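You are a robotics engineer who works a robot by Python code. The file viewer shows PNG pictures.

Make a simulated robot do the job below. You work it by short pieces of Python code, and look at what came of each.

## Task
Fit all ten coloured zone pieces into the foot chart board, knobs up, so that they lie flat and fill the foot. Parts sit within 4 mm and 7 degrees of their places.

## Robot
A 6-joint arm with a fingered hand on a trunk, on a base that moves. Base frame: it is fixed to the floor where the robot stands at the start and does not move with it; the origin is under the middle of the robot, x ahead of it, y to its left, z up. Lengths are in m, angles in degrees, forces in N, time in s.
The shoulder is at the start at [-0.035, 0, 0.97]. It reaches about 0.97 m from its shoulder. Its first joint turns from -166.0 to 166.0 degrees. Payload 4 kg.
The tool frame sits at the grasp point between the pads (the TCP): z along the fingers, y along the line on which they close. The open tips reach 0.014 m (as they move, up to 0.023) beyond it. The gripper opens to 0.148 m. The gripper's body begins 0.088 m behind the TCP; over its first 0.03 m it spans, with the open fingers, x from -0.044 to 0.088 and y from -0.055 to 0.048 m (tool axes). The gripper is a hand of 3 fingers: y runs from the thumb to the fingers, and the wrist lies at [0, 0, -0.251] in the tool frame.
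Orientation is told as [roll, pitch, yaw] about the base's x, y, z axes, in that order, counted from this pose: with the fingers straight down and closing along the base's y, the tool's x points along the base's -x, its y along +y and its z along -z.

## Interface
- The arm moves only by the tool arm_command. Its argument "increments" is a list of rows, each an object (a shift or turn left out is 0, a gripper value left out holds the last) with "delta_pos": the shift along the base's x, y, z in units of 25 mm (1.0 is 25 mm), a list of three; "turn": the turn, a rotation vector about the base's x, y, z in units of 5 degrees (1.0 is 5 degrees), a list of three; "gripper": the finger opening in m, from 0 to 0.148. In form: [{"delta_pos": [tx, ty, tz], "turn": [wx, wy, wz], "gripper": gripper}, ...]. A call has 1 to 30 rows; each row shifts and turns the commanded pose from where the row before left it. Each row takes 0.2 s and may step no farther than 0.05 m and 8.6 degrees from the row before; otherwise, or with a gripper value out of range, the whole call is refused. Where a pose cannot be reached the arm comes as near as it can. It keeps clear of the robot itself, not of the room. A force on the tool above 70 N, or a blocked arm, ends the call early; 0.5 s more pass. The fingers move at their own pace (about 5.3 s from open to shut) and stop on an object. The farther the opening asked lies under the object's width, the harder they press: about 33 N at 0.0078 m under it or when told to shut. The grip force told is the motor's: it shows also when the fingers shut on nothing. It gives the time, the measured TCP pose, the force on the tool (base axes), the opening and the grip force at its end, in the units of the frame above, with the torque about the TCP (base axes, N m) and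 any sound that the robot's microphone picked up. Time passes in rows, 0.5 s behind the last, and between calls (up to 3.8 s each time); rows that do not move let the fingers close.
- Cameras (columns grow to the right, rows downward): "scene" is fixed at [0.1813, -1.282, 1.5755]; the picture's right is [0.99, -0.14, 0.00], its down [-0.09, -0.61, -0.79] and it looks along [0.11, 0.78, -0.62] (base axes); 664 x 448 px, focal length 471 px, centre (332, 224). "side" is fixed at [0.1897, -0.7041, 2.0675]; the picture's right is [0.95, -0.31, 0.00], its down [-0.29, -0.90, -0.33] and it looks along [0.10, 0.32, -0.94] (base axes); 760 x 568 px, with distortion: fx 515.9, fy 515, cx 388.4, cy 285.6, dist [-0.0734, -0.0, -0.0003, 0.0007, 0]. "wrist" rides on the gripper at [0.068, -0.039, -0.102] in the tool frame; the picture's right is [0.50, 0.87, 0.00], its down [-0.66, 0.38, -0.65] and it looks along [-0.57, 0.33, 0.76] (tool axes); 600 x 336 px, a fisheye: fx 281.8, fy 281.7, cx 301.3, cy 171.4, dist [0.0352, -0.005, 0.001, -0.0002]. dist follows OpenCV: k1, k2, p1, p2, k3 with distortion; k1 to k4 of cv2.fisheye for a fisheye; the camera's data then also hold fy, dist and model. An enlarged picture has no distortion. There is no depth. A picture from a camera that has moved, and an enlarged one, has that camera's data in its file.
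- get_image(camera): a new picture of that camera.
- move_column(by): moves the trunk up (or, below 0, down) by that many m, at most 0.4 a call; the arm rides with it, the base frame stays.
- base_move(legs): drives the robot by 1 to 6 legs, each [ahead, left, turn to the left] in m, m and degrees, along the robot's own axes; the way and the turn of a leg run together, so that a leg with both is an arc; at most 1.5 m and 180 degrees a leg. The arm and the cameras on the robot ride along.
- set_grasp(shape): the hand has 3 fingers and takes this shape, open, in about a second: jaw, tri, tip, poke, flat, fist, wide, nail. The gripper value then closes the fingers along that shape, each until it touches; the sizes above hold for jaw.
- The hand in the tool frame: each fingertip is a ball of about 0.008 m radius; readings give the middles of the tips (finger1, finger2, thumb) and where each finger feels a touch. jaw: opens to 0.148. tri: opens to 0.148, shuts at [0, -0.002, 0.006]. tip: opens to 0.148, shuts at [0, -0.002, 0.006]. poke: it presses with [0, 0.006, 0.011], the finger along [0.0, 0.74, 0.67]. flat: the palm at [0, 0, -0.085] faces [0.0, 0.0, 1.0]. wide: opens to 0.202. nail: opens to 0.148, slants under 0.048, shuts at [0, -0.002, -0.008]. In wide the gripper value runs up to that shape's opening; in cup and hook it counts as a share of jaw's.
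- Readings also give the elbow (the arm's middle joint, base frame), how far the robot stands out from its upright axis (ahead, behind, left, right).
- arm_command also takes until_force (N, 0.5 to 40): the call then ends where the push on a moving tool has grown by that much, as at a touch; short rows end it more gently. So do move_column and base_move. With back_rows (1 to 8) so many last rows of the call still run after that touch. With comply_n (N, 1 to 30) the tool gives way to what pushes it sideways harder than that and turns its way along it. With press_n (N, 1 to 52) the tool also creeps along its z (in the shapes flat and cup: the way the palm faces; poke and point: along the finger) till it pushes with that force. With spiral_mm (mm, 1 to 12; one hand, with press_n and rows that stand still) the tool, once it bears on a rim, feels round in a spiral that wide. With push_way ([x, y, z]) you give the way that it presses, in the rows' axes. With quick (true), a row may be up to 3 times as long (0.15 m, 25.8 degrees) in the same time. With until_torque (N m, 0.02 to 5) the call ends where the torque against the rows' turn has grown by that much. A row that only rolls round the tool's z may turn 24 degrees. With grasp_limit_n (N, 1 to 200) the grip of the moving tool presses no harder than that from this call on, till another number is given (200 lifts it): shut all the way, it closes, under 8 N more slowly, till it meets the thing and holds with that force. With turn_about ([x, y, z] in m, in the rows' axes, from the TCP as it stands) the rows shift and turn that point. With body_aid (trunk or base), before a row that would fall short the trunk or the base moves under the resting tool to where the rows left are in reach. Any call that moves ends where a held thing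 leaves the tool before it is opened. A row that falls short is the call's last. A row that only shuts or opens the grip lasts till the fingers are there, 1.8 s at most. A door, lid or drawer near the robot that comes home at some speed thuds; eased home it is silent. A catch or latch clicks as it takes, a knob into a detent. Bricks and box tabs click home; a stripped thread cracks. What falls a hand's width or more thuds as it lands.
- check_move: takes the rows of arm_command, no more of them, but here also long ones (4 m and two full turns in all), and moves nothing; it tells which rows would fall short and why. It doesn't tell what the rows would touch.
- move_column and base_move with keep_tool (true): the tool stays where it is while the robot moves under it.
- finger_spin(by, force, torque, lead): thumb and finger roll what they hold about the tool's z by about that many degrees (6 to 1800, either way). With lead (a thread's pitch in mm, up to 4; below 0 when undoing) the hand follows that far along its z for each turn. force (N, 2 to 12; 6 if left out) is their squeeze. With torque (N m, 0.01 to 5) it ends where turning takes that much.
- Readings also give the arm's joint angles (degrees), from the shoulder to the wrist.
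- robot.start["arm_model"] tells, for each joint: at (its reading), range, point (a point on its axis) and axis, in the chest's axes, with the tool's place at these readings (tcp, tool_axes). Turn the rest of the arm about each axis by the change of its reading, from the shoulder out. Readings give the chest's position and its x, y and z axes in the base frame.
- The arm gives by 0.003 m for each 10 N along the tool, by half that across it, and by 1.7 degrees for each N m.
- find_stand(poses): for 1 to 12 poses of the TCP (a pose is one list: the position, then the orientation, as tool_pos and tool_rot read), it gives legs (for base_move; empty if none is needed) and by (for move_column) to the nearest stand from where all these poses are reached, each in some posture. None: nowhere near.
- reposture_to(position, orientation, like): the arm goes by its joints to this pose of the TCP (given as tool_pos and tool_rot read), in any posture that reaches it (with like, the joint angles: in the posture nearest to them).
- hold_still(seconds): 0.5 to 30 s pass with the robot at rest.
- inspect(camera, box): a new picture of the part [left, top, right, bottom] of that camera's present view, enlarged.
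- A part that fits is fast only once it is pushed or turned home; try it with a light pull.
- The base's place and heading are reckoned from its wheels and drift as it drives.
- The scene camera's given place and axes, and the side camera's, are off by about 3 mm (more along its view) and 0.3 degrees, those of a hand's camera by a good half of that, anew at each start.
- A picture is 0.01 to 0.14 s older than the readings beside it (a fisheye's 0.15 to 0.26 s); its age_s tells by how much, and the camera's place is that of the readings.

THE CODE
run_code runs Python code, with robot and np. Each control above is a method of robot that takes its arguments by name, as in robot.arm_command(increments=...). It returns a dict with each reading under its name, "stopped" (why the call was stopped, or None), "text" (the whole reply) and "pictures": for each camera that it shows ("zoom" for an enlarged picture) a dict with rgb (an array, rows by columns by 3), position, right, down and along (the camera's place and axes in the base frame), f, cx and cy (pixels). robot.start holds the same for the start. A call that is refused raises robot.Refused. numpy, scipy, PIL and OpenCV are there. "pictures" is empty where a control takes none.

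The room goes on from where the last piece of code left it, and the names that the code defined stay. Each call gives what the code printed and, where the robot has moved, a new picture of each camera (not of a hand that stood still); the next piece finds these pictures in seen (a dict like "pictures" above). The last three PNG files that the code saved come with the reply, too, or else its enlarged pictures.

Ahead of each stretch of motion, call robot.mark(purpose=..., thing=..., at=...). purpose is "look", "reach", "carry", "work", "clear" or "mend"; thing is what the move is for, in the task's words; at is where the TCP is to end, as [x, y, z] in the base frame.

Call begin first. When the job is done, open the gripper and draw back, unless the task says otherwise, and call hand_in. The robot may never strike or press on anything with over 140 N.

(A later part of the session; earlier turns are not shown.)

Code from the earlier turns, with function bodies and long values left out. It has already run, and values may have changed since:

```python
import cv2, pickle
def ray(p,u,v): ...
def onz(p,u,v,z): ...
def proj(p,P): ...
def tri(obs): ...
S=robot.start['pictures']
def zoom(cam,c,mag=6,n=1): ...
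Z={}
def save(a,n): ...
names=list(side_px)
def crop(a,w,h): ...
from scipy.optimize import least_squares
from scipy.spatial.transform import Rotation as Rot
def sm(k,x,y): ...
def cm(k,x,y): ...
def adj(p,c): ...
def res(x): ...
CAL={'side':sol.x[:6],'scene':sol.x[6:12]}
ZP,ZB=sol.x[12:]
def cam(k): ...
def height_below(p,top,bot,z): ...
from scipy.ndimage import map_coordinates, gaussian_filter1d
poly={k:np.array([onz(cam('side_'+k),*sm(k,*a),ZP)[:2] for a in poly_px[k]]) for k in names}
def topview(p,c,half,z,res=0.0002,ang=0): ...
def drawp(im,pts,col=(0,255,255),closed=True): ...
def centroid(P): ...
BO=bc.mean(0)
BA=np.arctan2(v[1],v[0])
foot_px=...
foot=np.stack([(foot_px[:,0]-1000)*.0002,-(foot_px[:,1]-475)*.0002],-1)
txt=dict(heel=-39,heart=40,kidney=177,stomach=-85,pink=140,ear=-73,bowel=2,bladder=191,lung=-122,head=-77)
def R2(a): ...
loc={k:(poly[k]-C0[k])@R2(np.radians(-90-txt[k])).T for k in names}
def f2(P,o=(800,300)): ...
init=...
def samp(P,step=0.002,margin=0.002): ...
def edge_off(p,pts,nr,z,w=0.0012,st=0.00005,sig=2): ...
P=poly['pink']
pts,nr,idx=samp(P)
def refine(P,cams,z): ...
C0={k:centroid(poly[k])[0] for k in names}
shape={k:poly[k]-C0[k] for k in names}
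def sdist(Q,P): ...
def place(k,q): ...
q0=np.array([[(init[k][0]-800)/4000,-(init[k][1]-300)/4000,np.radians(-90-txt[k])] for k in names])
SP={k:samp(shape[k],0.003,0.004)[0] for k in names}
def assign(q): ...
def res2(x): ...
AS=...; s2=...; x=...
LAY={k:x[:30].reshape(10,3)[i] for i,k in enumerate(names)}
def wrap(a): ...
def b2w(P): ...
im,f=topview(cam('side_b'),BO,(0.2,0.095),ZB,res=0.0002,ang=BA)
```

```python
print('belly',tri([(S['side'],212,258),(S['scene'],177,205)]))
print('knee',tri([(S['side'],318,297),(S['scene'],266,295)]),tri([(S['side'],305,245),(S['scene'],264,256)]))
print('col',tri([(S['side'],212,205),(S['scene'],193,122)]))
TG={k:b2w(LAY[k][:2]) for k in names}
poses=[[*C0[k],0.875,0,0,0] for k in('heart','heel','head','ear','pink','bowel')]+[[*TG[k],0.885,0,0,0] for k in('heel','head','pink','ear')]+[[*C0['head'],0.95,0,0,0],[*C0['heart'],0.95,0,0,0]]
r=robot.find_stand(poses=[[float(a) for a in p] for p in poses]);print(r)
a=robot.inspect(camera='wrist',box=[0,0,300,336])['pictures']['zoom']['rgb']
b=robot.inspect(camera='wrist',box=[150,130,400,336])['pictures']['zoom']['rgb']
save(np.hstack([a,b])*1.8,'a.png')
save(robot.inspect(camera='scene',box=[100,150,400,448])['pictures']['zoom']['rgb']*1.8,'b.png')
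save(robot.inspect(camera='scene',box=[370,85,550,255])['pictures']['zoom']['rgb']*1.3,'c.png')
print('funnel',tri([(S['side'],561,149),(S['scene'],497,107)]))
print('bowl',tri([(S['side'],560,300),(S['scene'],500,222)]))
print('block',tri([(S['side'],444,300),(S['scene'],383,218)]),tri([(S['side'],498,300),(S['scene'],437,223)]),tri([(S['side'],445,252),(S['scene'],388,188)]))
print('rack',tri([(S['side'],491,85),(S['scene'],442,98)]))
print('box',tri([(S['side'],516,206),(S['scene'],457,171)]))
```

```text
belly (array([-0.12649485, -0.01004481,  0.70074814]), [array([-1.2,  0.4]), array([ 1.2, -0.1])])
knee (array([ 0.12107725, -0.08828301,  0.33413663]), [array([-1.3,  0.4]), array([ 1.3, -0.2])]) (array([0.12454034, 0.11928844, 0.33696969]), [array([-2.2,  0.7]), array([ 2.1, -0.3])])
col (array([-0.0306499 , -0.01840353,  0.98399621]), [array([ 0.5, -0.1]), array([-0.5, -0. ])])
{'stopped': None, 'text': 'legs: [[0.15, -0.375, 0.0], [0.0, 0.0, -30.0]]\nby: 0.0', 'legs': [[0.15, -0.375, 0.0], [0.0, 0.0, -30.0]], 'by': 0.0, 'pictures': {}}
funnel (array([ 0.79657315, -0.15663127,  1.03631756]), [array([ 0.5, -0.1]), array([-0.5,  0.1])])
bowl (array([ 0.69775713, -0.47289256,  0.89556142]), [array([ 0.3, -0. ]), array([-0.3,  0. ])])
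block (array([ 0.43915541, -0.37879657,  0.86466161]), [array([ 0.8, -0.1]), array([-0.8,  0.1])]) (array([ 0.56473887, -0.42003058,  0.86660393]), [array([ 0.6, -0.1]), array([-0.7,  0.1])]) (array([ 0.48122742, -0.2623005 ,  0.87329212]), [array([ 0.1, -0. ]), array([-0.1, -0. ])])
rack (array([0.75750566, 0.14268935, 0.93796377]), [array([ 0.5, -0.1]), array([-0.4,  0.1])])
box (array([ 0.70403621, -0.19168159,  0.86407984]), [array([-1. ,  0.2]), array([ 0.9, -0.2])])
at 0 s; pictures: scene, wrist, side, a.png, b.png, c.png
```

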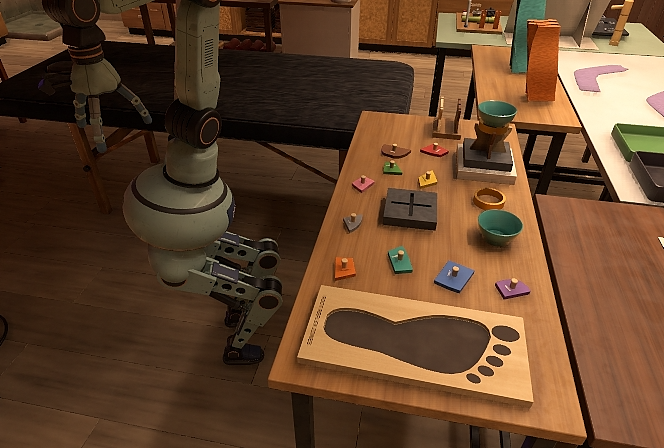

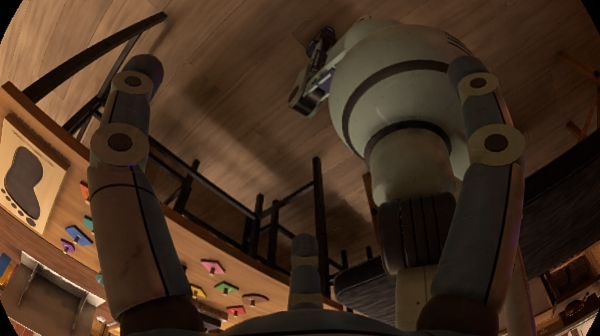

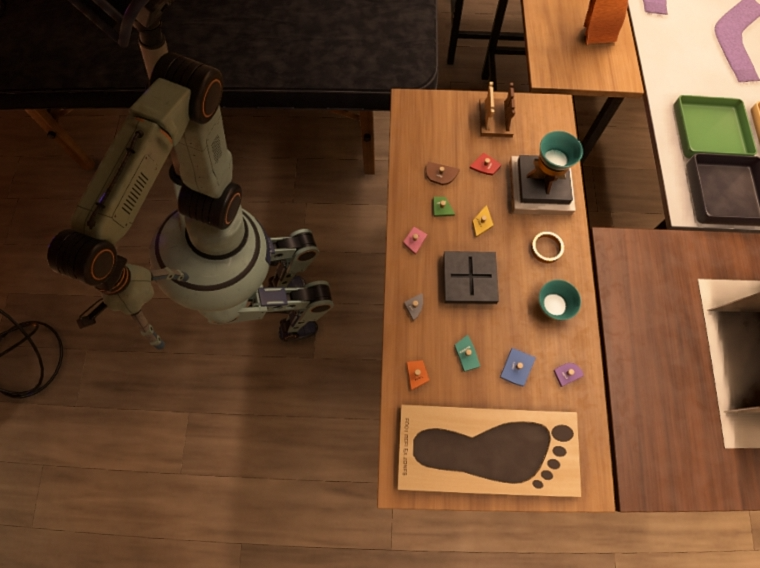

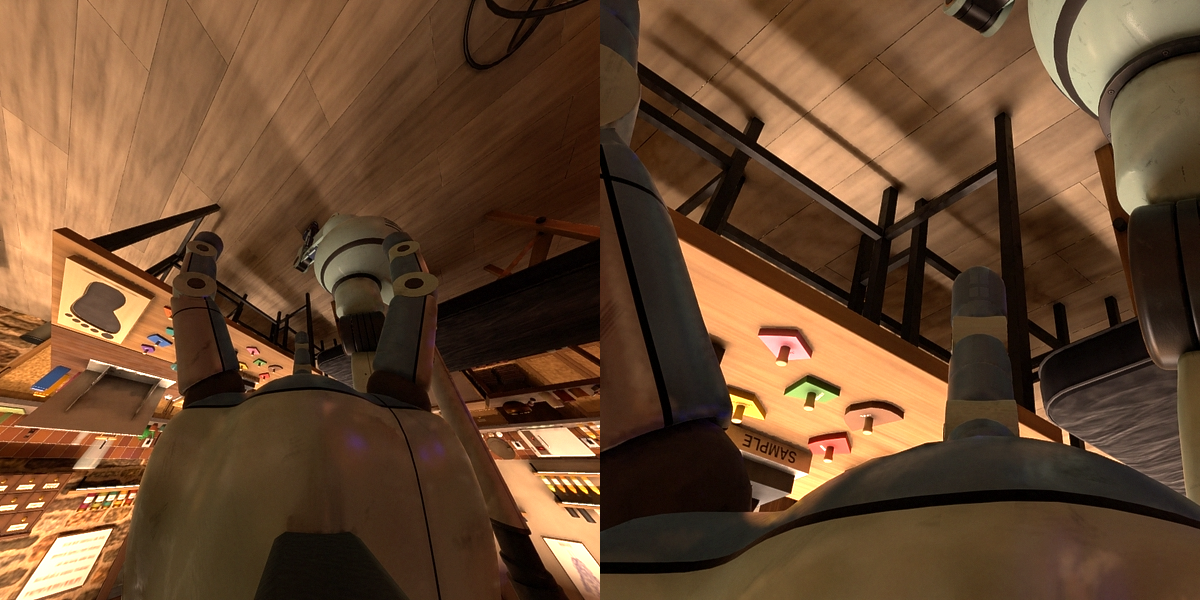

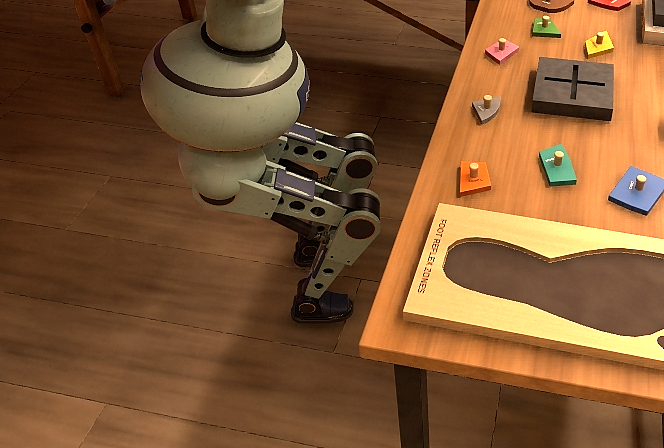

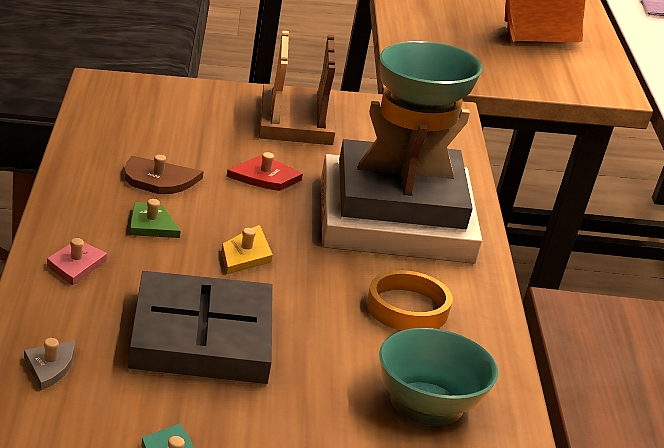

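```python
from scipy.optimize import linprog
import itertools
CON=[]
qq=np.array([LAY[k] for k in names]);AS=assign(qq)
for i,k in enumerate(names):
    pts,nr,idx=samp(shape[k],0.003,0.004)
    Q=pts@R2(qq[i,2]).T+qq[i,:2];N=nr@R2(qq[i,2]).T
    for e in np.unique(idx):
        for j in np.unique(AS[i][idx==e]):
            w=np.where((idx==e)&(AS[i]==j))[0]
            for a in {w[0],w[-1]}: CON.append((i,j,Q[a],N[a],0.69 if j==10 else 1.29))
def jac(i,p,n):
    r=(p-qq[i,:2])*1000;return np.array([n[0],n[1],(r[0]*n[1]-r[1]*n[0])*np.pi/180])
def plan(order,gmin=0.45,slide=2.5):
    pos={names.index(k):n for n,k in enumerate(order)};A=[];b=[]
    for i,j,p,n,g in CON:
        r=np.zeros(71);r[3*i:3*i+3]=jac(i,p,n)
        if j<10: r[3*j:3*j+3]=-jac(j,p,n)
        A.append(r);b.append(g-(gmin if j<10 else 0.3))
        if j==10 or pos[j]<pos[i]:
            r=np.zeros(71);r[30+3*i:33+3*i]=jac(i,p,n);r[60+i]=1
            if j<10: r[3*j:3*j+3]=-jac(j,p,n)
            A.append(r);b.append(g)
    for i in range(10):
        r=np.zeros(71);r[70]=1;r[60+i]=-1;A.append(r);b.append(0)
        for d in(0,1):
            for s in(1,-1):
                r=np.zeros(71);r[3*i+d]=s;r[30+3*i+d]=-s;A.append(r);b.append(slide)
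    c=np.zeros(71);c[60:70]=-1;c[70]=-10
    s=linprog(c,np.array(A),b,bounds=[(-2,2),(-2,2),(0,0)]*10+[(-5,5),(-5,5),(0,0)]*10+[(0,1.8)]*11)
    return s.x
out=[]
for toe in(['head','pink','ear'],['head','ear','pink']):
  for r3 in(['heart','lung'],['lung','heart']):
    for r2 in(['stomach','kidney'],['kidney','stomach']):
      for r1 in(['bladder','bowel'],['bowel','bladder']):
        for o in(toe+r3+r2+r1+['heel'],toe+r3+r2+['heel']+r1,toe+r3+['heel']+r1+r2,toe+['heel']+r1+r2+r3,['heel']+r1+r2+r3+toe,toe+r2+r3+['heel']+r1,toe+r1+['heel']+r2+r3,toe[:2]+r1+['heel']+r2+r3+toe[2:]):
            x=plan(o);out.append((x[70]*10+x[60:70].sum(),o,[round(x[60+names.index(k)],2) for k in o]))
out.sort(key=lambda t:-t[0])
for t in out[:12]+out[-3:]: print(round(t[0],2),t[1],[float(a) for a in t[2]])
```

```text
27.59 ['head', 'pink', 'ear', 'heel', 'bowel', 'bladder', 'stomach', 'kidney', 'heart', 'lung'] [1.8, 1.8, 1.8, 1.15, 1.8, 1.15, 1.8, 1.8, 1.76, 1.29]
27.52 ['head', 'pink', 'ear', 'heel', 'bladder', 'bowel', 'stomach', 'kidney', 'heart', 'lung'] [1.8, 1.8, 1.8, 1.14, 1.8, 1.14, 1.8, 1.79, 1.8, 1.29]
27.52 ['head', 'pink', 'ear', 'heart', 'lung', 'kidney', 'stomach', 'heel', 'bowel', 'bladder'] [1.8, 1.8, 1.8, 1.8, 1.32, 1.8, 1.66, 1.15, 1.8, 1.15]
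27.51 ['head', 'pink', 'ear', 'heart', 'lung', 'heel', 'bowel', 'bladder', 'kidney', 'stomach'] [1.8, 1.8, 1.8, 1.8, 1.32, 1.15, 1.8, 1.15, 1.8, 1.66]
27.48 ['head', 'pink', 'ear', 'heart', 'lung', 'stomach', 'kidney', 'heel', 'bowel', 'bladder'] [1.8, 1.8, 1.8, 1.8, 1.32, 1.8, 1.62, 1.15, 1.8, 1.15]
27.48 ['head', 'pink', 'ear', 'heart', 'lung', 'heel', 'bowel', 'bladder', 'stomach', 'kidney'] [1.8, 1.8, 1.8, 1.8, 1.32, 1.15, 1.8, 1.15, 1.8, 1.62]
27.41 ['head', 'pink', 'ear', 'heart', 'lung', 'heel', 'bladder', 'bowel', 'kidney', 'stomach'] [1.8, 1.8, 1.8, 1.8, 1.32, 1.14, 1.8, 1.14, 1.8, 1.66]
27.38 ['head', 'pink', 'ear', 'heel', 'bowel', 'bladder', 'stomach', 'kidney', 'lung', 'heart'] [1.8, 1.8, 1.8, 1.15, 1.8, 1.15, 1.8, 1.62, 1.8, 1.22]
27.38 ['head', 'pink', 'ear', 'heart', 'lung', 'heel', 'bladder', 'bowel', 'stomach', 'kidney'] [1.8, 1.8, 1.8, 1.8, 1.32, 1.14, 1.8, 1.14, 1.8, 1.62]
27.37 ['head', 'pink', 'ear', 'lung', 'heart', 'kidney', 'stomach', 'heel', 'bowel', 'bladder'] [1.8, 1.8, 1.8, 1.8, 1.17, 1.8, 1.66, 1.15, 1.8, 1.15]
27.36 ['head', 'pink', 'ear', 'lung', 'heart', 'heel', 'bowel', 'bladder', 'kidney', 'stomach'] [1.8, 1.8, 1.8, 1.8, 1.17, 1.15, 1.8, 1.15, 1.8, 1.66]
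27.32 ['head', 'pink', 'ear', 'lung', 'heart', 'stomach', 'kidney', 'heel', 'bowel', 'bladder'] [1.8, 1.8, 1.8, 1.8, 1.17, 1.8, 1.61, 1.15, 1.8, 1.15]
23.57 ['head', 'ear', 'bowel', 'bladder', 'heel', 'stomach', 'kidney', 'heart', 'lung', 'pink'] [1.8, 1.8, 1.8, 1.05, 0.94, 1.8, 1.8, 1.04, 1.16, 0.98]
23.57 ['head', 'ear', 'bowel', 'bladder', 'heel', 'kidney', 'stomach', 'lung', 'heart', 'pink'] [1.8, 1.8, 1.8, 1.03, 0.96, 1.8, 1.62, 1.2, 1.01, 0.96]
23.55 ['head', 'ear', 'bowel', 'bladder', 'heel', 'kidney', 'stomach', 'heart', 'lung', 'pink'] [1.8, 1.8, 1.8, 1.03, 0.96, 1.8, 1.63, 1.0, 1.15, 0.96]
at 0 s; pictures: none, as the robot has not moved
```

```python
ORDER=['head','pink','ear','heart','lung','heel','bowel','bladder','kidney','stomach']
robot.mark(purpose='reach',thing='HEAD zone piece',at=[0.660,-0.640,0.875])
r=robot.base_move(legs=[[0.135,-0.30,0]]);print(r['text'])
LAST=r
```

```text
t: 3.0
tool_pos: [-0.0265, -0.5749, 1.1036]
tool_rot: [0.1, 0.1, 0.2]
wrist_force: [0.7, 0.6, -0.3]
moment: [0.05, 0.01, -0.02]
gripper_width: 0.1479
grasp_force: 0.2
shape: jaw
fingertips: [[0.0708, 0.041, 0.0062], [-0.0713, 0.0401, 0.0063], [0.0, -0.0816, 0.0056]]
joint angles: [126.4, -5.2, 0.0, 106.0, 9.6, 86.5, 142.4]
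elbow: [0.1762, -0.2946, 1.3381]
trunk travel left (down, up): [-0.119, 0.197]
robot x, y, heading: [0.137, -0.2903, 0.2]
stands out: [0.26, 0.317, 0.36, 0.374]
chest position: [0.0721, -0.2929, 0.9763]
chest axes: [[0.9781, 0.0058, -0.2083], [-0.0057, 1.0, 0.001], [0.2083, 0.0002, 0.9781]]
at 3 s; pictures: scene, wrist, side
```

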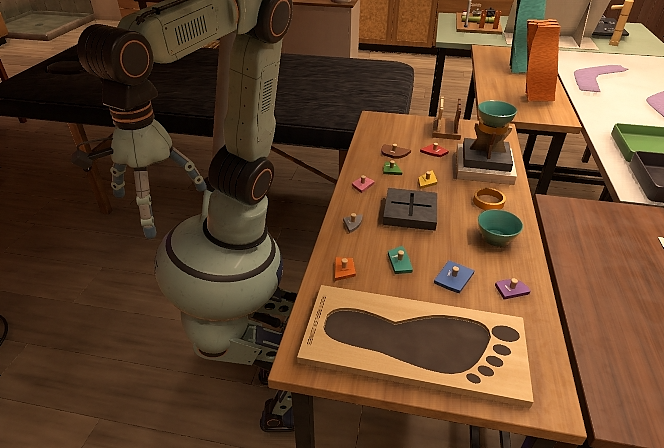

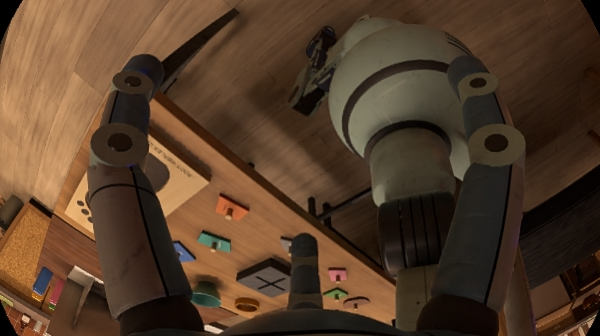

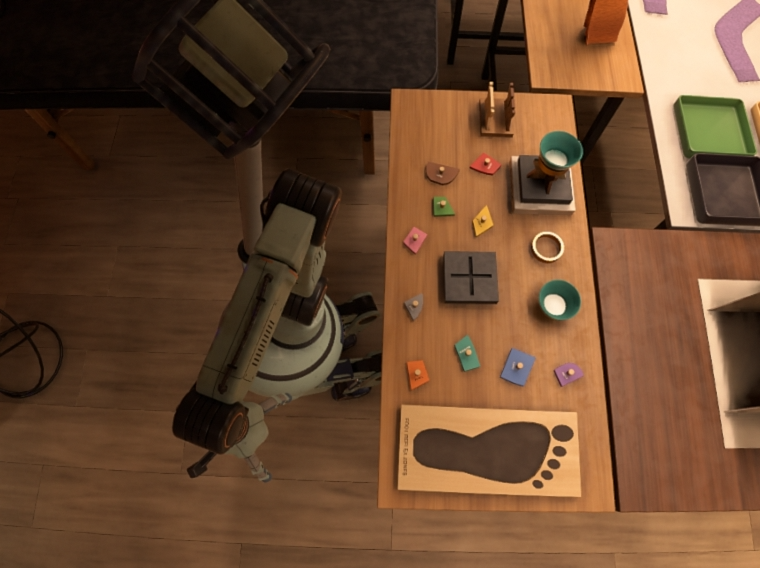

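```python
from scipy.interpolate import CubicSpline, PchipInterpolator
R0=np.diag([-1.,1,-1])
def toolR(rot): return Rot.from_euler('xyz',rot,degrees=True).as_matrix()@R0
def wzoom(box,n=2):
    ims=[]
    for i in range(n):
        z=robot.inspect(camera='wrist',box=[float(b) for b in box])['pictures']['zoom'];ims.append(z['rgb'].astype(float))
    z=dict(z);z['rgb']=np.mean(ims,0);return z
V0=dict(r=LAST,z=[wzoom([170,160,270,260]),wzoom([300,240,380,320])])
print({k:(v if k!='rgb' else v.shape) for k,v in V0['z'][0].items()})
def p3(P,z): P=np.asarray(P);return np.concatenate([P,np.full(P.shape[:-1]+(1,),z)],-1)
ims=[]
for z in V0['z']:
    im=np.clip(z['rgb']*1.3,0,255).astype(np.uint8)
    for k in names: drawp(im,proj(z,p3(poly[k],ZP)))
    ims.append(im)
save(np.hstack(ims),'a.png')
def bez(P,t):
    P=[np.asarray(p,float) for p in P]
    while len(P)>1: P=[a*(1-t)+b*t for a,b in zip(P,P[1:])]
    return P[0]
def ease(n,a=0.25,b=0.3):
    t=(np.arange(n)+.5)/n;v=np.minimum(1,np.minimum(t/a if a else 1,(1-t)/b if b else 1));s=np.cumsum(v);return s/s[-1]
def mkrows(P,Y,G=None,tilt=None):
    rows=[];n=len(P)-1
    for i in range(n):
        t=[0,0,(Y[i+1]-Y[i])/5]
        if tilt is not None: t[0]=tilt[0]/5/n;t[1]=tilt[1]/5/n
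        d=dict(delta_pos=[float(a) for a in (np.asarray(P[i+1])-P[i])/.025],turn=[float(a) for a in t])
        if G is not None and G[i] is not None: d['gripper']=float(G[i])
        rows.append(d)
    return rows
p0=np.array(LAST['tool_pos']);p1=np.r_[C0['head'],0.925]
s=np.r_[0,ease(30,.2,.25)]
P=[bez([p0,p0+[.2,-.1,0],p1+[-.1,0,.09],p1],t) for t in s];Y=-359.8+(359.8-169.4)*s
rows=mkrows(P,Y,[0.034]*30)
print(np.diff(Y).max());print(robot.check_move(increments=rows)['text'])
```

```text
{'position': array([-0.0952, -0.6134,  1.2061]), 'right': array([-5.063e-01,  8.624e-01,  7.000e-04]), 'down': array([0.6522, 0.3823, 0.6546]), 'along': array([ 0.5643,  0.3318, -0.756 ]), 'f': 1485.6, 'cx': 765.8, 'cy': 73.5, 'age_s': 0.222, 'rgb': (600, 600, 3)}
8.183381088825229
every row is in reach
fingertips at the last pose, as now bent (base frame): [[0.736, -0.666, 0.919], [0.596, -0.692, 0.919], [0.643, -0.558, 0.919]]
at 3 s; pictures: scene, wrist, side, a.png
```

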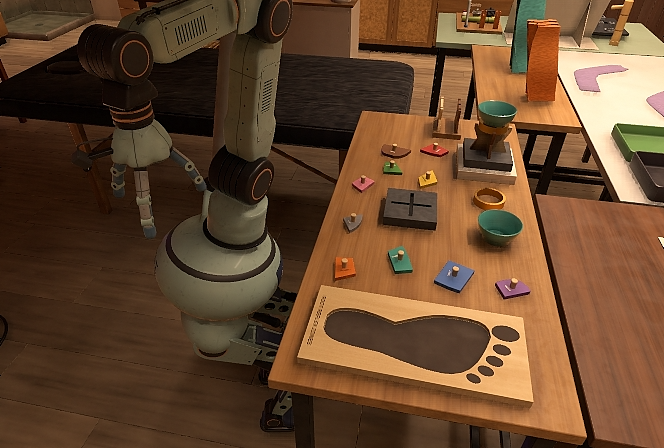

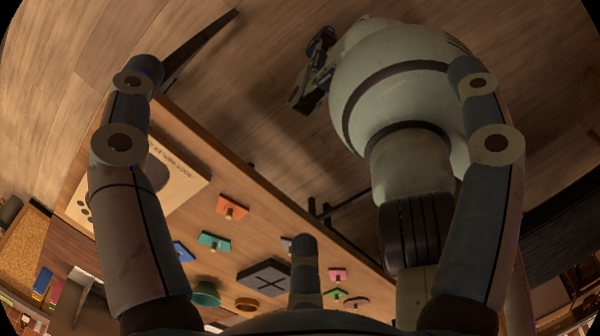

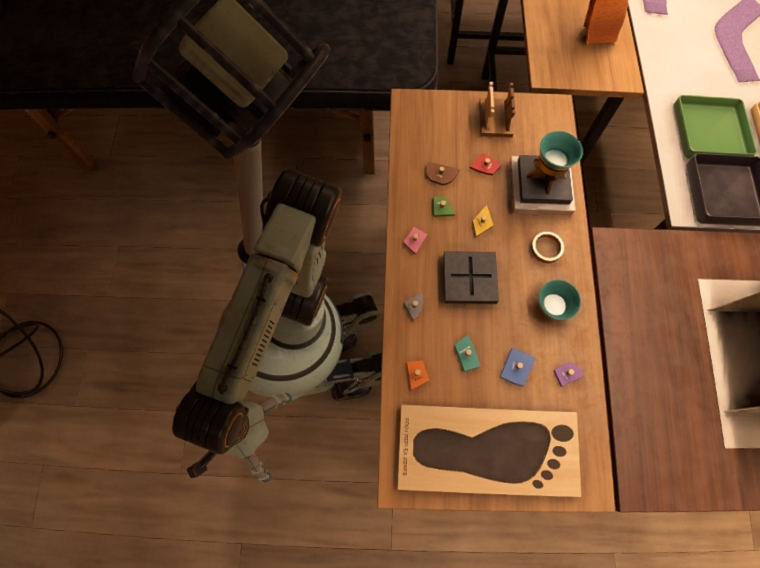

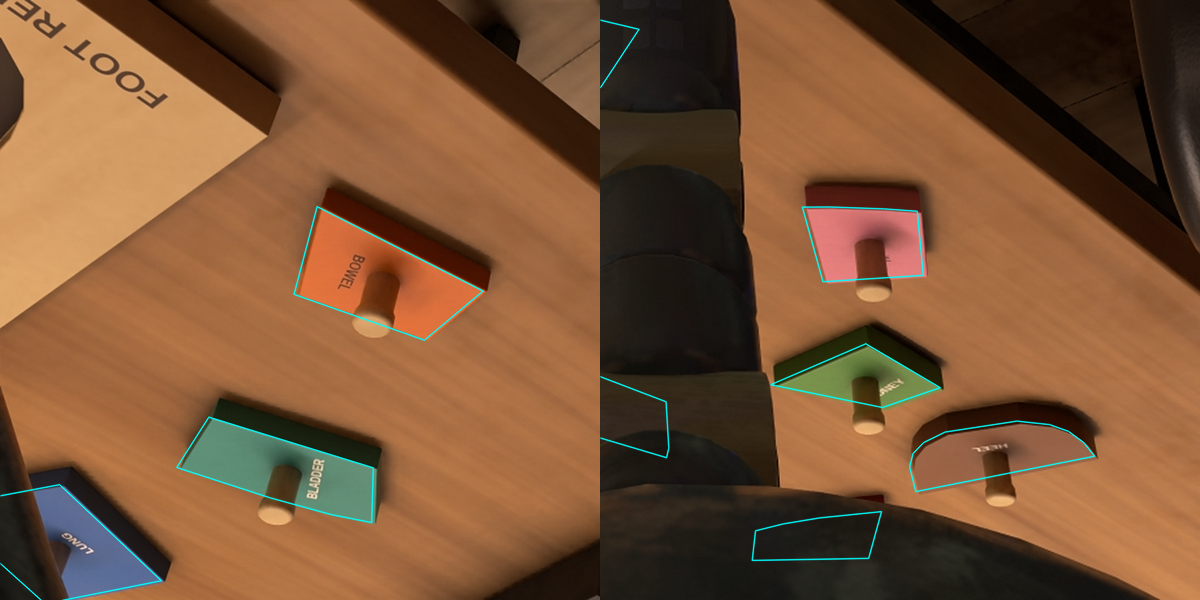

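```python
robot.mark(purpose='reach',thing='HEAD zone piece',at=[0.660,-0.640,0.875])
r=robot.set_grasp(shape='tri');print(r['text'])
p0=np.array(r['tool_pos']);p1=np.r_[C0['head'],0.912]
P=[bez([p0,p0+[.2,-.1,0],p1+[-.08,0,.09],p1],t) for t in s]
rows=mkrows(P,Y,[0.032]*30)
r=robot.arm_command(increments=rows);print(r['text']);LAST=r
CMD=dict(p=p1.copy(),yaw=Y[-1])
```

```text
t: 3.9
tool_pos: [-0.03, -0.5741, 1.1049]
tool_rot: [0.0, 0.1, 0.2]
wrist_force: [0.8, 0.3, -0.3]
moment: [0.02, -0.01, -0.03]
gripper_width: 0.1479
grasp_force: 0.1
shape: tri
fingertips: [[0.0708, 0.041, 0.0062], [-0.0713, 0.0401, 0.0063], [0.0, -0.0816, 0.0056]]
joint angles: [126.4, -5.3, 0.0, 106.0, 9.6, 86.5, 142.4]
elbow: [0.1762, -0.2929, 1.3366]
trunk travel left (down, up): [-0.119, 0.197]
robot x, y, heading: [0.1368, -0.2898, 0.2]
stands out: [0.26, 0.317, 0.361, 0.373]
chest position: [0.0704, -0.2904, 0.9755]
chest axes: [[0.9782, 0.0054, -0.2077], [-0.0056, 1.0, 0.0], [0.2077, 0.0012, 0.9782]]
t: 10.2
tool_pos: [0.6616, -0.6391, 0.9107]
tool_rot: [0.0, -0.2, -169.4]
wrist_force: [-0.4, -0.9, 0.0]
moment: [0.04, -0.01, 0.02]
gripper_width: 0.0307
grasp_force: 0.0
shape: tri
fingertips: [[0.0198, 0.0126, 0.0068], [-0.0202, 0.0116, 0.0057], [0.0005, -0.0243, 0.0057]]
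joint angles: [34.7, 40.8, 0.0, 48.0, 6.7, 81.5, 44.6]
elbow: [0.3735, -0.443, 1.1777]
joints allow a turn about the tool's z of: [120.0, -210.0]
trunk travel left (down, up): [-0.119, 0.197]
robot x, y, heading: [0.1368, -0.2898, 0.2]
stands out: [0.611, 0.317, 0.361, 0.406]
chest position: [0.0704, -0.2904, 0.9755]
chest axes: [[0.9782, 0.0054, -0.2077], [-0.0056, 1.0, 0.0], [0.2077, 0.0011, 0.9782]]
at 10 s; pictures: scene, wrist, side
```

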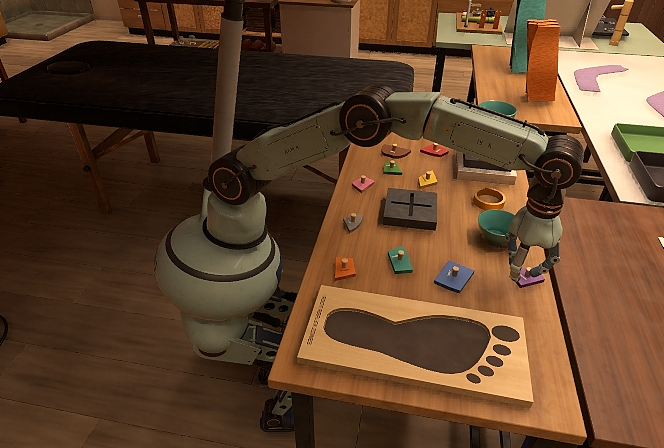

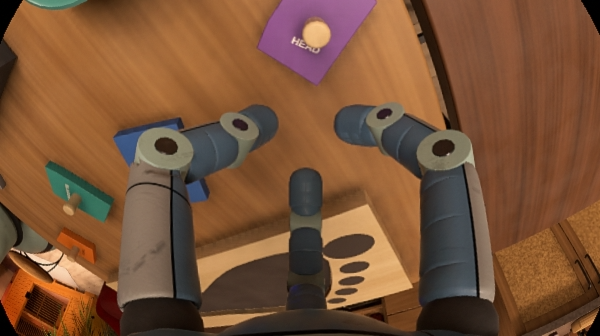

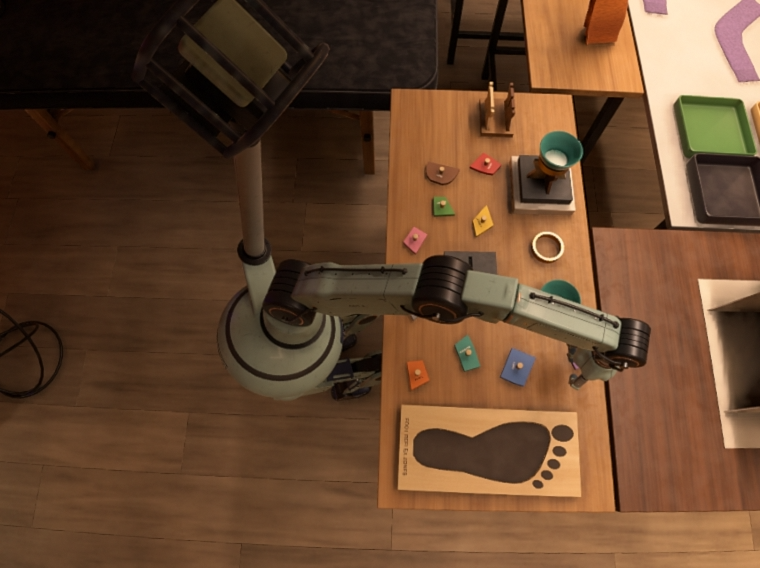

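```python
w=seen['wrist'];im=cv2.resize(w['rgb'],None,fx=2,fy=2,interpolation=cv2.INTER_CUBIC)
for k in names: drawp(im,proj(w,p3(samp(poly[k],.002,0)[0],ZP))*2)
drawp(im,proj(w,p3(b2w(samp(foot,.002,0)[0]),ZB))*2)
save(im,'a.png')
a=adj(zoom('scene',(522,272),mag=6),CAL['scene']);b=adj(zoom('side',(578,370),mag=7),CAL['side'])
ims=[]
tips=np.array(LAST['fingertips'])@toolR(LAST['tool_rot']).T+LAST['tool_pos']
for z in(a,b):
    im=np.clip(z['rgb']*1.3,0,255).astype(np.uint8)
    for k in names: drawp(im,proj(z,p3(poly[k],ZP)))
    for t in tips: cv2.circle(im,tuple(proj(z,t).astype(int)),int(.008*z['f']/np.dot(t-z['position'],z['along'])),(255,255,0),1)
    ims.append(im[:448])
save(np.hstack(ims),'b.png')
```

```text
at 10 s; pictures: a.png, b.png
```

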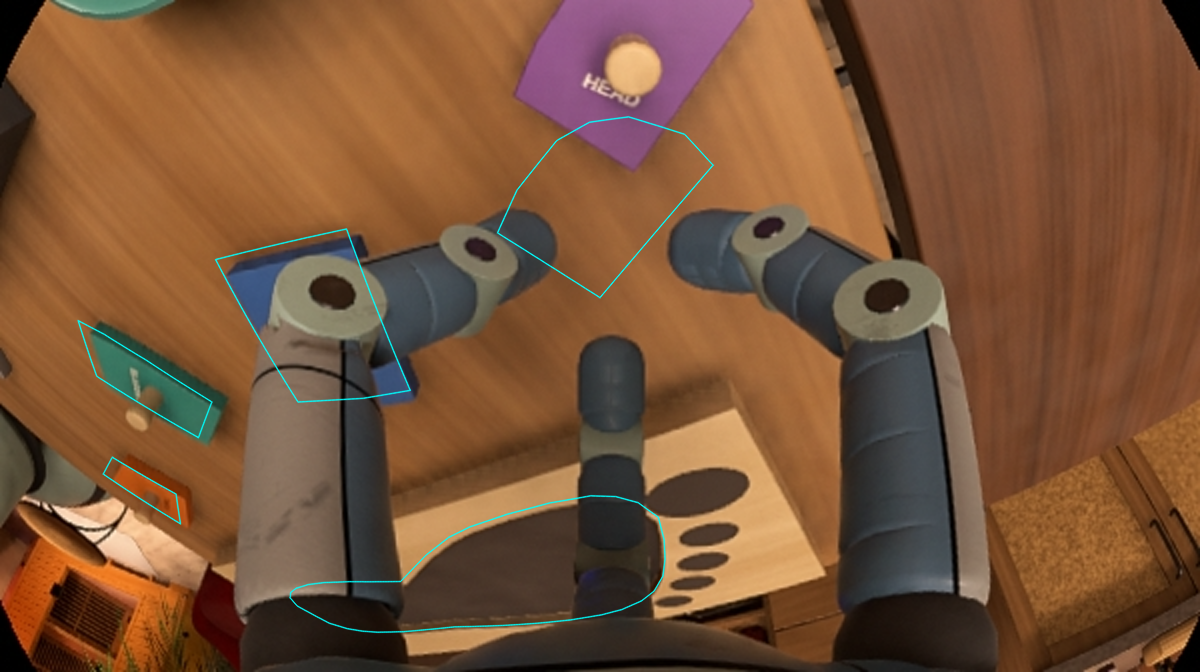

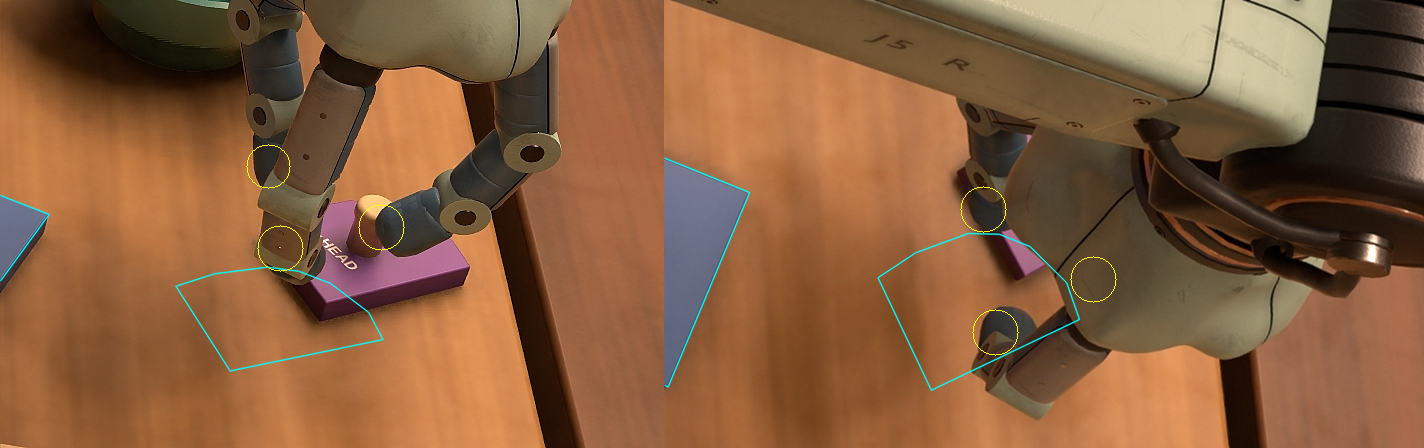

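```python
import time
def toes_from(p):
    im,f=topview(p,b2w([0.135,0]),(0.06,0.09),ZB,res=0.0001,ang=BA)
    g=im[...,0].astype(float);thr=(np.percentile(g[g>20],15)+np.percentile(g,75))/2
    cs,_=cv2.findContours(((g<thr)&(g>10)).astype(np.uint8),cv2.RETR_LIST,cv2.CHAIN_APPROX_NONE);out=[]
    for c in cs:
        A=cv2.contourArea(c)
        if 25000<A<170000:
            (x,y),(a,b),t=cv2.fitEllipse(c)
            if abs(A/(np.pi*a*b/4)-1)<.02: out.append((0.135+(x-im.shape[1]/2)*1e-4,-(y-im.shape[0]/2)*1e-4,(a+1)/2e4,(b+1)/2e4,-np.radians(t)))
    return np.array(sorted(out,key=lambda t:t[1]))
np.set_printoptions(suppress=True,precision=4,linewidth=160)
for c,px,m in(('side',(551,458),1.5),('side',(551,458),3),('side',(551,458),6.5),('scene',(494,355),1.5),('scene',(494,355),3),('scene',(494,355),6)):
    t0=time.time();T=toes_from(adj(zoom(c,px,mag=m),CAL[c]));print(c,m,len(T),(T[:,:4].mean(0)*1000).round(2),round(time.time()-t0,1))
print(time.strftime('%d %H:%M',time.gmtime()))
```

```text
Traceback (most recent call last):
  File "code16", line 15, in <module>
    t0=time.time();T=toes_from(adj(zoom(c,px,mag=m),CAL[c]));print(c,m,len(T),(T[:,:4].mean(0)*1000).round(2),round(time.time()-t0,1))
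                                   ~~~~^^^^^^^^^^^^
  File "code2", line 50, in zoom
    z=robot.inspect(camera=cam,box=[c[0]-w,c[1]-h,c[0]+w,c[1]+h])['pictures']['zoom']
      ~~~~~~~~~~~~~^^^^^^^^^^^^^^^^^^^^^^^^^^^^^^^^^^^^^^^^^^^^^^
Refused: 804.3333333333334 is not a number from 0 to 760
at 10 s; pictures: none, as the robot has not moved
```

```python
def zoom(cam,c,mag=6,n=1):
    H,W=S[cam]['rgb'].shape[:2]
    w=W/mag/2;h=H/mag/2;c=(float(np.clip(c[0],w,W-w)),float(np.clip(c[1],h,H-h)))
    ims=[]
    for i in range(n):
        z=robot.inspect(camera=cam,box=[max(0,c[0]-w),max(0,c[1]-h),min(W,c[0]+w),min(H,c[1]+h)])['pictures']['zoom']
        ims.append(z['rgb'].astype(np.float32))
    z=dict(z);z['rgb']=np.mean(ims,0);return z
for c,px,m in(('side',(551,458),1.5),('side',(551,458),3),('side',(551,458),6.5),('scene',(494,355),1.5),('scene',(494,355),3),('scene',(494,355),6)):
    t0=time.time();T=toes_from(adj(zoom(c,px,mag=m),CAL[c]));print(c,m,len(T),(T[:,:4].mean(0)*1000).round(2),round(time.time()-t0,1))
    if c=='side':TOES=T
print(TOES)
for box in([250,80,350,180],[200,40,400,240],[50,150,150,250],[250,0,350,100],[250,236,350,336]):
    z=wzoom(box,1);print(box,z['f'],z['cx'],z['cy'],z['along'],z['rgb'].shape)
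```

```text
side 1.5 5 [139.32 -17.65  12.07  16.37] 1.2
side 3 5 [139.66 -18.2   12.22  16.57] 0.9
side 6.5 5 [139.87 -18.43  12.32  16.67] 0.8
scene 1.5 5 [139.29 -17.68  12.35  16.66] 0.9
scene 3 5 [139.69 -17.92  12.44  16.69] 0.6
scene 6 5 [139.81 -18.1   12.46  16.72] 0.6
[[ 0.1059 -0.0682  0.0092  0.0124 -1.8519]
 [ 0.127  -0.0481  0.0104  0.014  -1.7987]
 [ 0.1431 -0.0241  0.0112  0.0151 -1.7373]
 [ 0.1571  0.0041  0.0119  0.0162 -1.6636]
 [ 0.1662  0.0442  0.019   0.0256 -1.5595]]
[250, 80, 350, 180] 1621.9 307.8 549.4 [-0.4985 -0.427  -0.7545] (600, 600, 3)
[200, 40, 400, 240] 757.4 304.1 399.5 [-0.4985 -0.427  -0.7545] (600, 600, 3)
[50, 150, 150, 250] 937.8 1152.4 167.0 [-0.4985 -0.427  -0.7545] (600, 600, 3)
[250, 0, 350, 100] 1377.4 307.2 955.5 [-0.4985 -0.427  -0.7545] (600, 600, 3)
[250, 236, 350, 336] 1406.2 307.4 -327.5 [-0.4985 -0.427  -0.7545] (600, 600, 3)
at 10 s; pictures: 073_zoom.png, 074_zoom.png, 075_zoom.png
```

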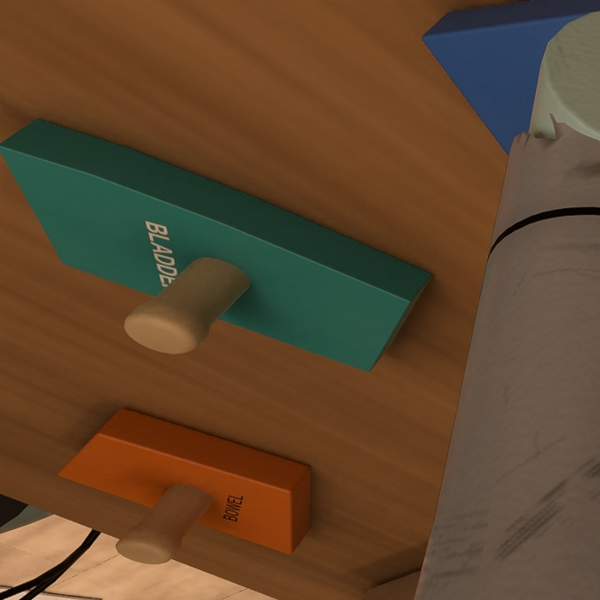

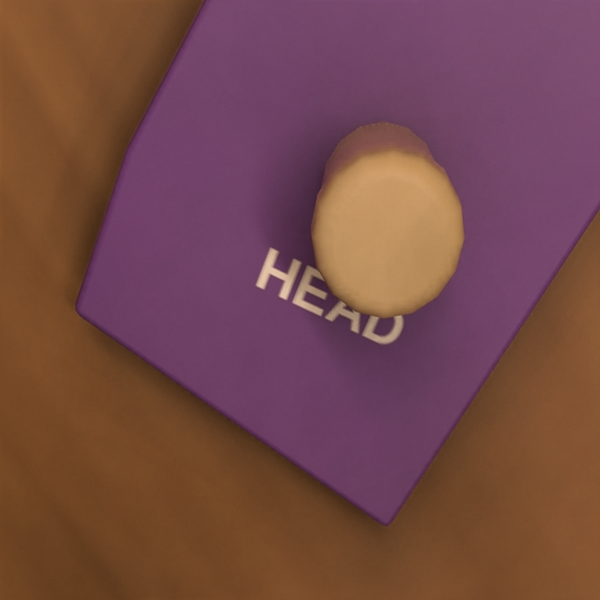

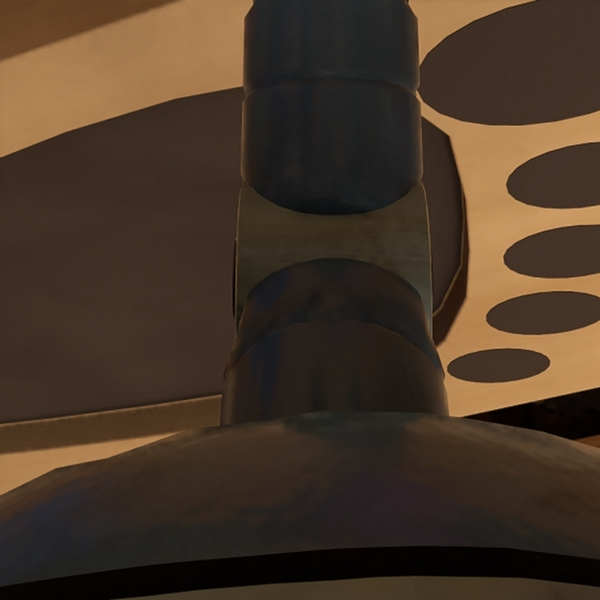

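```python
TH=0.0095;PD=0.0084
def axes(p):
    M=np.array([p['right'],p['down'],p['along']]).T;U,_,Vt=np.linalg.svd(M);return U@Vt
def mkview(tiles,name):
    return dict(name=name,C0=np.array(tiles[0]['position'],float),M0=axes(tiles[0]),tiles=[dict(f=t['f'],cx=t['cx']-.5,cy=t['cy']-.5,rgb=np.asarray(t['rgb'],np.float32)) for t in tiles])
def vpose(v,c=None):
    if c is None: c=v['c'] if 'c' in v else CAL[v['name']]
    return v['C0']+c[:3],Rot.from_rotvec(c[3:6]).as_matrix()@v['M0']
def tuv(t,Pc): return np.stack([Pc[...,0]/Pc[...,2]*t['f']+t['cx'],Pc[...,1]/Pc[...,2]*t['f']+t['cy']],-1)
def unit(a): return a/np.linalg.norm(a,axis=-1,keepdims=True)
def poseR(q): return Rot.from_rotvec([q[3],q[4],0]).as_matrix()@Rot.from_rotvec([0,0,q[5]]).as_matrix()
def chroma(c): c=np.asarray(c,float)+3;return c/c.sum(-1,keepdims=True)
def model(k,step=0.0015):
    # points, outward normals, kind
    if k=='board':
        a,n,_=samp(foot,0.002,0.0015);P=[p3(a,0)];N=[p3(-n,0)];K=[np.full(len(a),3)]
        a,n,_=samp(np.array([[-1,-1],[1,-1],[1,1],[-1,1]])*BH,0.004,0.003);P.append(p3(a,0));N.append(p3(n,0));K.append(np.full(len(a),4))
        for x,y,ra,rb,t in TOES:
            u=np.linspace(0,2*np.pi,36,endpoint=False)
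            P.append(p3(np.c_[ra*np.cos(u),rb*np.sin(u)]@R2(t).T+[x,y],0));N.append(p3(-unit(np.c_[np.cos(u)/ra,np.sin(u)/rb])@R2(t).T,0));K.append(np.full(36,5))
        return np.vstack(P),np.vstack(N),np.concatenate(K)
    a,n,_=samp(shape[k],step,0.002)
    return np.vstack([p3(a,0),p3(a,-TH)]),np.vstack([p3(n,0)]*2),np.r_[np.zeros(len(a),int),np.ones(len(a),int)]
def segdist(C,P,A,B):
    t=np.linspace(0,1,25)[:,None];Q=A*(1-t)+B*t
    d=P-C;L=np.linalg.norm(d,axis=1);d=d/L[:,None]
    s=np.clip(d@(Q-C).T,0,L[:,None]);return np.linalg.norm(C+d[:,None]*s[...,None]-Q,axis=-1).min(1)
def measure(v,k,q,w,c=None,occ=(),caps=(),ctol=0.07):
    C,M=vpose(v,c);Pl,Nl,K=model(k);R=poseR(q);P=Pl@R.T+q[:3];N=Nl@R.T;up=R[:,2]
    d=unit(P-C);T=np.cross(up,N);m=unit(np.cross(d,T));m*=np.sign((m*N).sum(1))[:,None]
    face=-(d*N).sum(1);K=K.copy()
    ok=np.ones(len(P),bool)
    if k!='board':
        ok&=~((K==1)&(face<=0));near=(K==0)&(face>0);ok&=~(near&(face<0.3));K[near]=2
        ok&=segdist(C,P,q[:3]+up*.004,q[:3]+up*.017)>0.009
    for A,B,rad in caps: ok&=segdist(C,P,A,B)>rad
    for kk,qo in occ:
        if kk==k: continue
        for zz in(qo[2],qo[2]-TH):
            X=C+d*((zz-C[2])/d[:,2])[:,None];L=(X[:,:2]-qo[:2])@R2(qo[5])
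            if kk=='board':
                if zz==qo[2]: ok&=~((sdist(L,foot)>-.001)&(np.abs(L)<BH).all(1)&(P[:,2]<zz-.001))
            else: ok&=~((sdist(L,shape[kk])<(0.0015 if k=='board' else 0.0003))&(P[:,2]<zz-(-.001 if k=='board' else .001)))
        if kk!='board': ok&=segdist(C,P,qo[:3]+[0,0,.004],qo[:3]+[0,0,.017])>0.009
    pad=0.0009;st=0.00005 if w<.002 else 0.0001;s=np.arange(-w-pad,w+pad+1e-9,st);npad=int(round(pad/st))
    Pc=(P[:,None]+m[:,None]*s[None,:,None]-C)@M
    best=np.full(len(P),1.0);ti=np.full(len(P),-1)
    for i,t in enumerate(v['tiles']):
        uv=tuv(t,Pc[:,[0,-1]]);H,W=t['rgb'].shape[:2]
        mg=np.minimum(np.minimum(uv[...,0],W-1-uv[...,0]),np.minimum(uv[...,1],H-1-uv[...,1])).min(1)
        sc=np.where((mg>2)&(Pc[:,0,2]>0),t['f']+np.minimum(mg,30),0);ti[sc>best]=i;best=np.maximum(best,sc)
    ok&=ti>=0;pr=np.zeros((len(P),len(s),3))
    for i,t in enumerate(v['tiles']):
        sel=ok&(ti==i)
        if sel.any():
            uv=tuv(t,Pc[sel])
            pr[sel]=np.stack([map_coordinates(t['rgb'][...,ch],[uv[...,1],uv[...,0]],order=1) for ch in range(3)],-1)
    sg=3;sm_=gaussian_filter1d(pr,sg,axis=1);g=np.linalg.norm(gaussian_filter1d(pr,sg,axis=1,order=1),axis=-1)/st/1000
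    o=int(round(.0007/st));ins=np.roll(sm_,o,1);outs=np.roll(sm_,-o,1)
    ci=np.linalg.norm(chroma(ins)-COL[v['name']][k],axis=-1);co=np.linalg.norm(chroma(outs)-COL[v['name']][k],axis=-1)
    tol=np.where(K==1,ctol*1.8,ctol)[:,None]
    sc=g*(ci<tol)*np.exp(-(s/w)**2*.5)
    if k=='board': sc*=ins.sum(-1)>outs.sum(-1)*1.08
    elif k not in('heel','ear'): sc*=np.where(K[:,None]==2,co<ctol*2,co>ci+.015)
    sc[:,:npad]=0;sc[:,-npad:]=0
    sc*=(g>=np.roll(g,1,1))&(g>=np.roll(g,-1,1))
    j=sc.argmax(1);ar=np.arange(len(P));ok&=sc[ar,j]>10
    j=np.clip(j,1,len(s)-2);a,b,cc=g[ar,j-1],g[ar,j],g[ar,j+1];ss=s[j]+st*np.clip(.5*(a-cc)/np.minimum(a-2*b+cc,-1e-9),-1,1)
    dc=unit((P+m*ss[:,None]-C)@M)
    return dict(v=v,k=k,Pl=Pl[ok],Nl=Nl[ok],K=K[ok],dc=dc[ok],s=ss[ok],i=ar[ok])
def eres(ms,q,C,M):
    R=poseR(q);P=ms['Pl']@R.T+q[:3];N=ms['Nl']@R.T
    m=unit(np.cross(ms['dc']@M.T,np.cross(R[:,2],N)));m*=np.sign((m*N).sum(1))[:,None]
    return -((P-C)*m).sum(1)*1000
KW=np.array([1,.6,.5,.7,.6,1.])
VS={c:mkview([Z[k] for k in Z if k.startswith(c)],c) for c in('side','scene')}
POSE={k:np.r_[C0[k],ZP,0,0,0] for k in names};POSE['board']=np.r_[BO,ZB,0,0,BA];BH=np.array([.2019,.092])
def colour(v,P,c=None):
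    C,M=vpose(v,c);out=[]
    for p in np.atleast_2d(P):
        for t in v['tiles']:
            u=tuv(t,(p-C)@M);H,W=t['rgb'].shape[:2]
            if 1<u[0]<W-2 and 1<u[1]<H-2: out.append(t['rgb'][int(u[1]),int(u[0])]);break
    return np.median(out,0)
COL={}
for c in VS:
    COL[c]={k:chroma(colour(VS[c],p3(C0[k]+samp(shape[k])[0]*.85,ZP))) for k in names}
    COL[c]['board']=chroma(colour(VS[c],p3(b2w(foot*1.04),ZB)))
COL['wrist']=dict(COL['side'])
for k in COL['side']: print(k,COL['side'][k],COL['scene'][k])
for k in POSE:
    for c in VS:
        ms=measure(VS[c],k,POSE[k],.0012)
        print(k,c,[(int(t),int((ms['K']==t).sum()),round(float(np.median(ms['s'][ms['K']==t]))*1000,2),round(float(np.std(ms['s'][ms['K']==t]))*1000,2)) for t in np.unique(ms['K'])])
```

```text
heel [0.5    0.3017 0.1983] [0.5092 0.3028 0.1881]
heart [0.6    0.2233 0.1767] [0.6254 0.212  0.1625]
kidney [0.3574 0.4337 0.2088] [0.3502 0.4515 0.1983]
stomach [0.5113 0.3609 0.1278] [0.5189 0.3693 0.1118]
pink [0.4986 0.2549 0.2465] [0.4986 0.255  0.2465]
ear [0.4022 0.3261 0.2717] [0.3985 0.3284 0.2731]
bowel [0.6098 0.2777 0.1125] [0.63   0.2821 0.0879]
bladder [0.2807 0.4    0.3193] [0.2538 0.4167 0.3295]
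lung [0.3043 0.3137 0.382 ] [0.2867 0.3133 0.4   ]
head [0.4083 0.2639 0.3278] [0.4111 0.2566 0.3324]
board [0.4615 0.3333 0.2052] [0.4603 0.3356 0.2041]
heel side [(0, 67, -0.17, 0.07), (1, 35, 0.22, 0.34), (2, 41, 0.2, 0.07)]
heel scene [(0, 62, -0.03, 0.16), (1, 33, 0.47, 0.36), (2, 67, 0.07, 0.14)]
heart side [(0, 76, -0.32, 0.22), (1, 35, 0.47, 0.33)]
heart scene [(0, 62, -0.05, 0.11), (2, 28, -0.5, 0.2)]
kidney side [(0, 55, -0.02, 0.06), (1, 33, -0.95, 0.27), (2, 35, 0.08, 0.03)]
kidney scene [(0, 78, 0.07, 0.18), (1, 23, -0.46, 0.3), (2, 35, 0.17, 0.05)]
stomach side [(0, 73, -0.07, 0.07), (1, 12, 0.88, 0.14)]
stomach scene [(0, 59, 0.16, 0.19), (1, 31, 0.06, 0.5), (2, 35, 0.19, 0.04)]
pink side [(0, 57, -0.1, 0.04), (1, 38, 0.11, 0.12)]
pink scene [(0, 41, -0.24, 0.12), (1, 38, -0.11, 0.1), (2, 40, 0.25, 0.29)]
ear side [(0, 46, -0.12, 0.06), (1, 26, -0.1, 0.44)]
ear scene [(0, 22, -0.08, 0.14), (1, 37, 0.27, 0.51), (2, 16, 0.34, 0.1)]
bowel side [(0, 54, -0.02, 0.08), (1, 72, -0.69, 0.44)]
bowel scene [(0, 77, -0.05, 0.2), (1, 29, 0.01, 0.35), (2, 30, 0.23, 0.06)]
bladder side [(0, 73, 0.01, 0.16), (1, 24, -1.02, 0.03)]
bladder scene [(0, 73, 0.07, 0.06), (1, 25, 0.26, 0.23), (2, 24, 0.11, 0.04)]
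lung side [(0, 87, 0.29, 0.2), (1, 1, -0.27, 0.0)]
lung scene [(0, 87, -0.0, 0.06), (1, 66, 0.13, 0.21), (2, 35, 0.08, 0.09)]
head side [(0, 75, 0.06, 0.19), (1, 8, -0.35, 0.07), (2, 26, 0.03, 0.06)]
head scene [(0, 38, 0.18, 0.16), (1, 38, 0.26, 0.07), (2, 62, 0.13, 0.13)]
board side [(3, 350, 0.1, 0.29), (4, 290, 0.15, 0.15), (5, 180, 0.01, 0.16)]
board scene [(3, 350, -0.03, 0.19), (4, 287, 0.17, 0.13), (5, 180, -0.04, 0.14)]
at 10 s; pictures: none, as the robot has not moved
```

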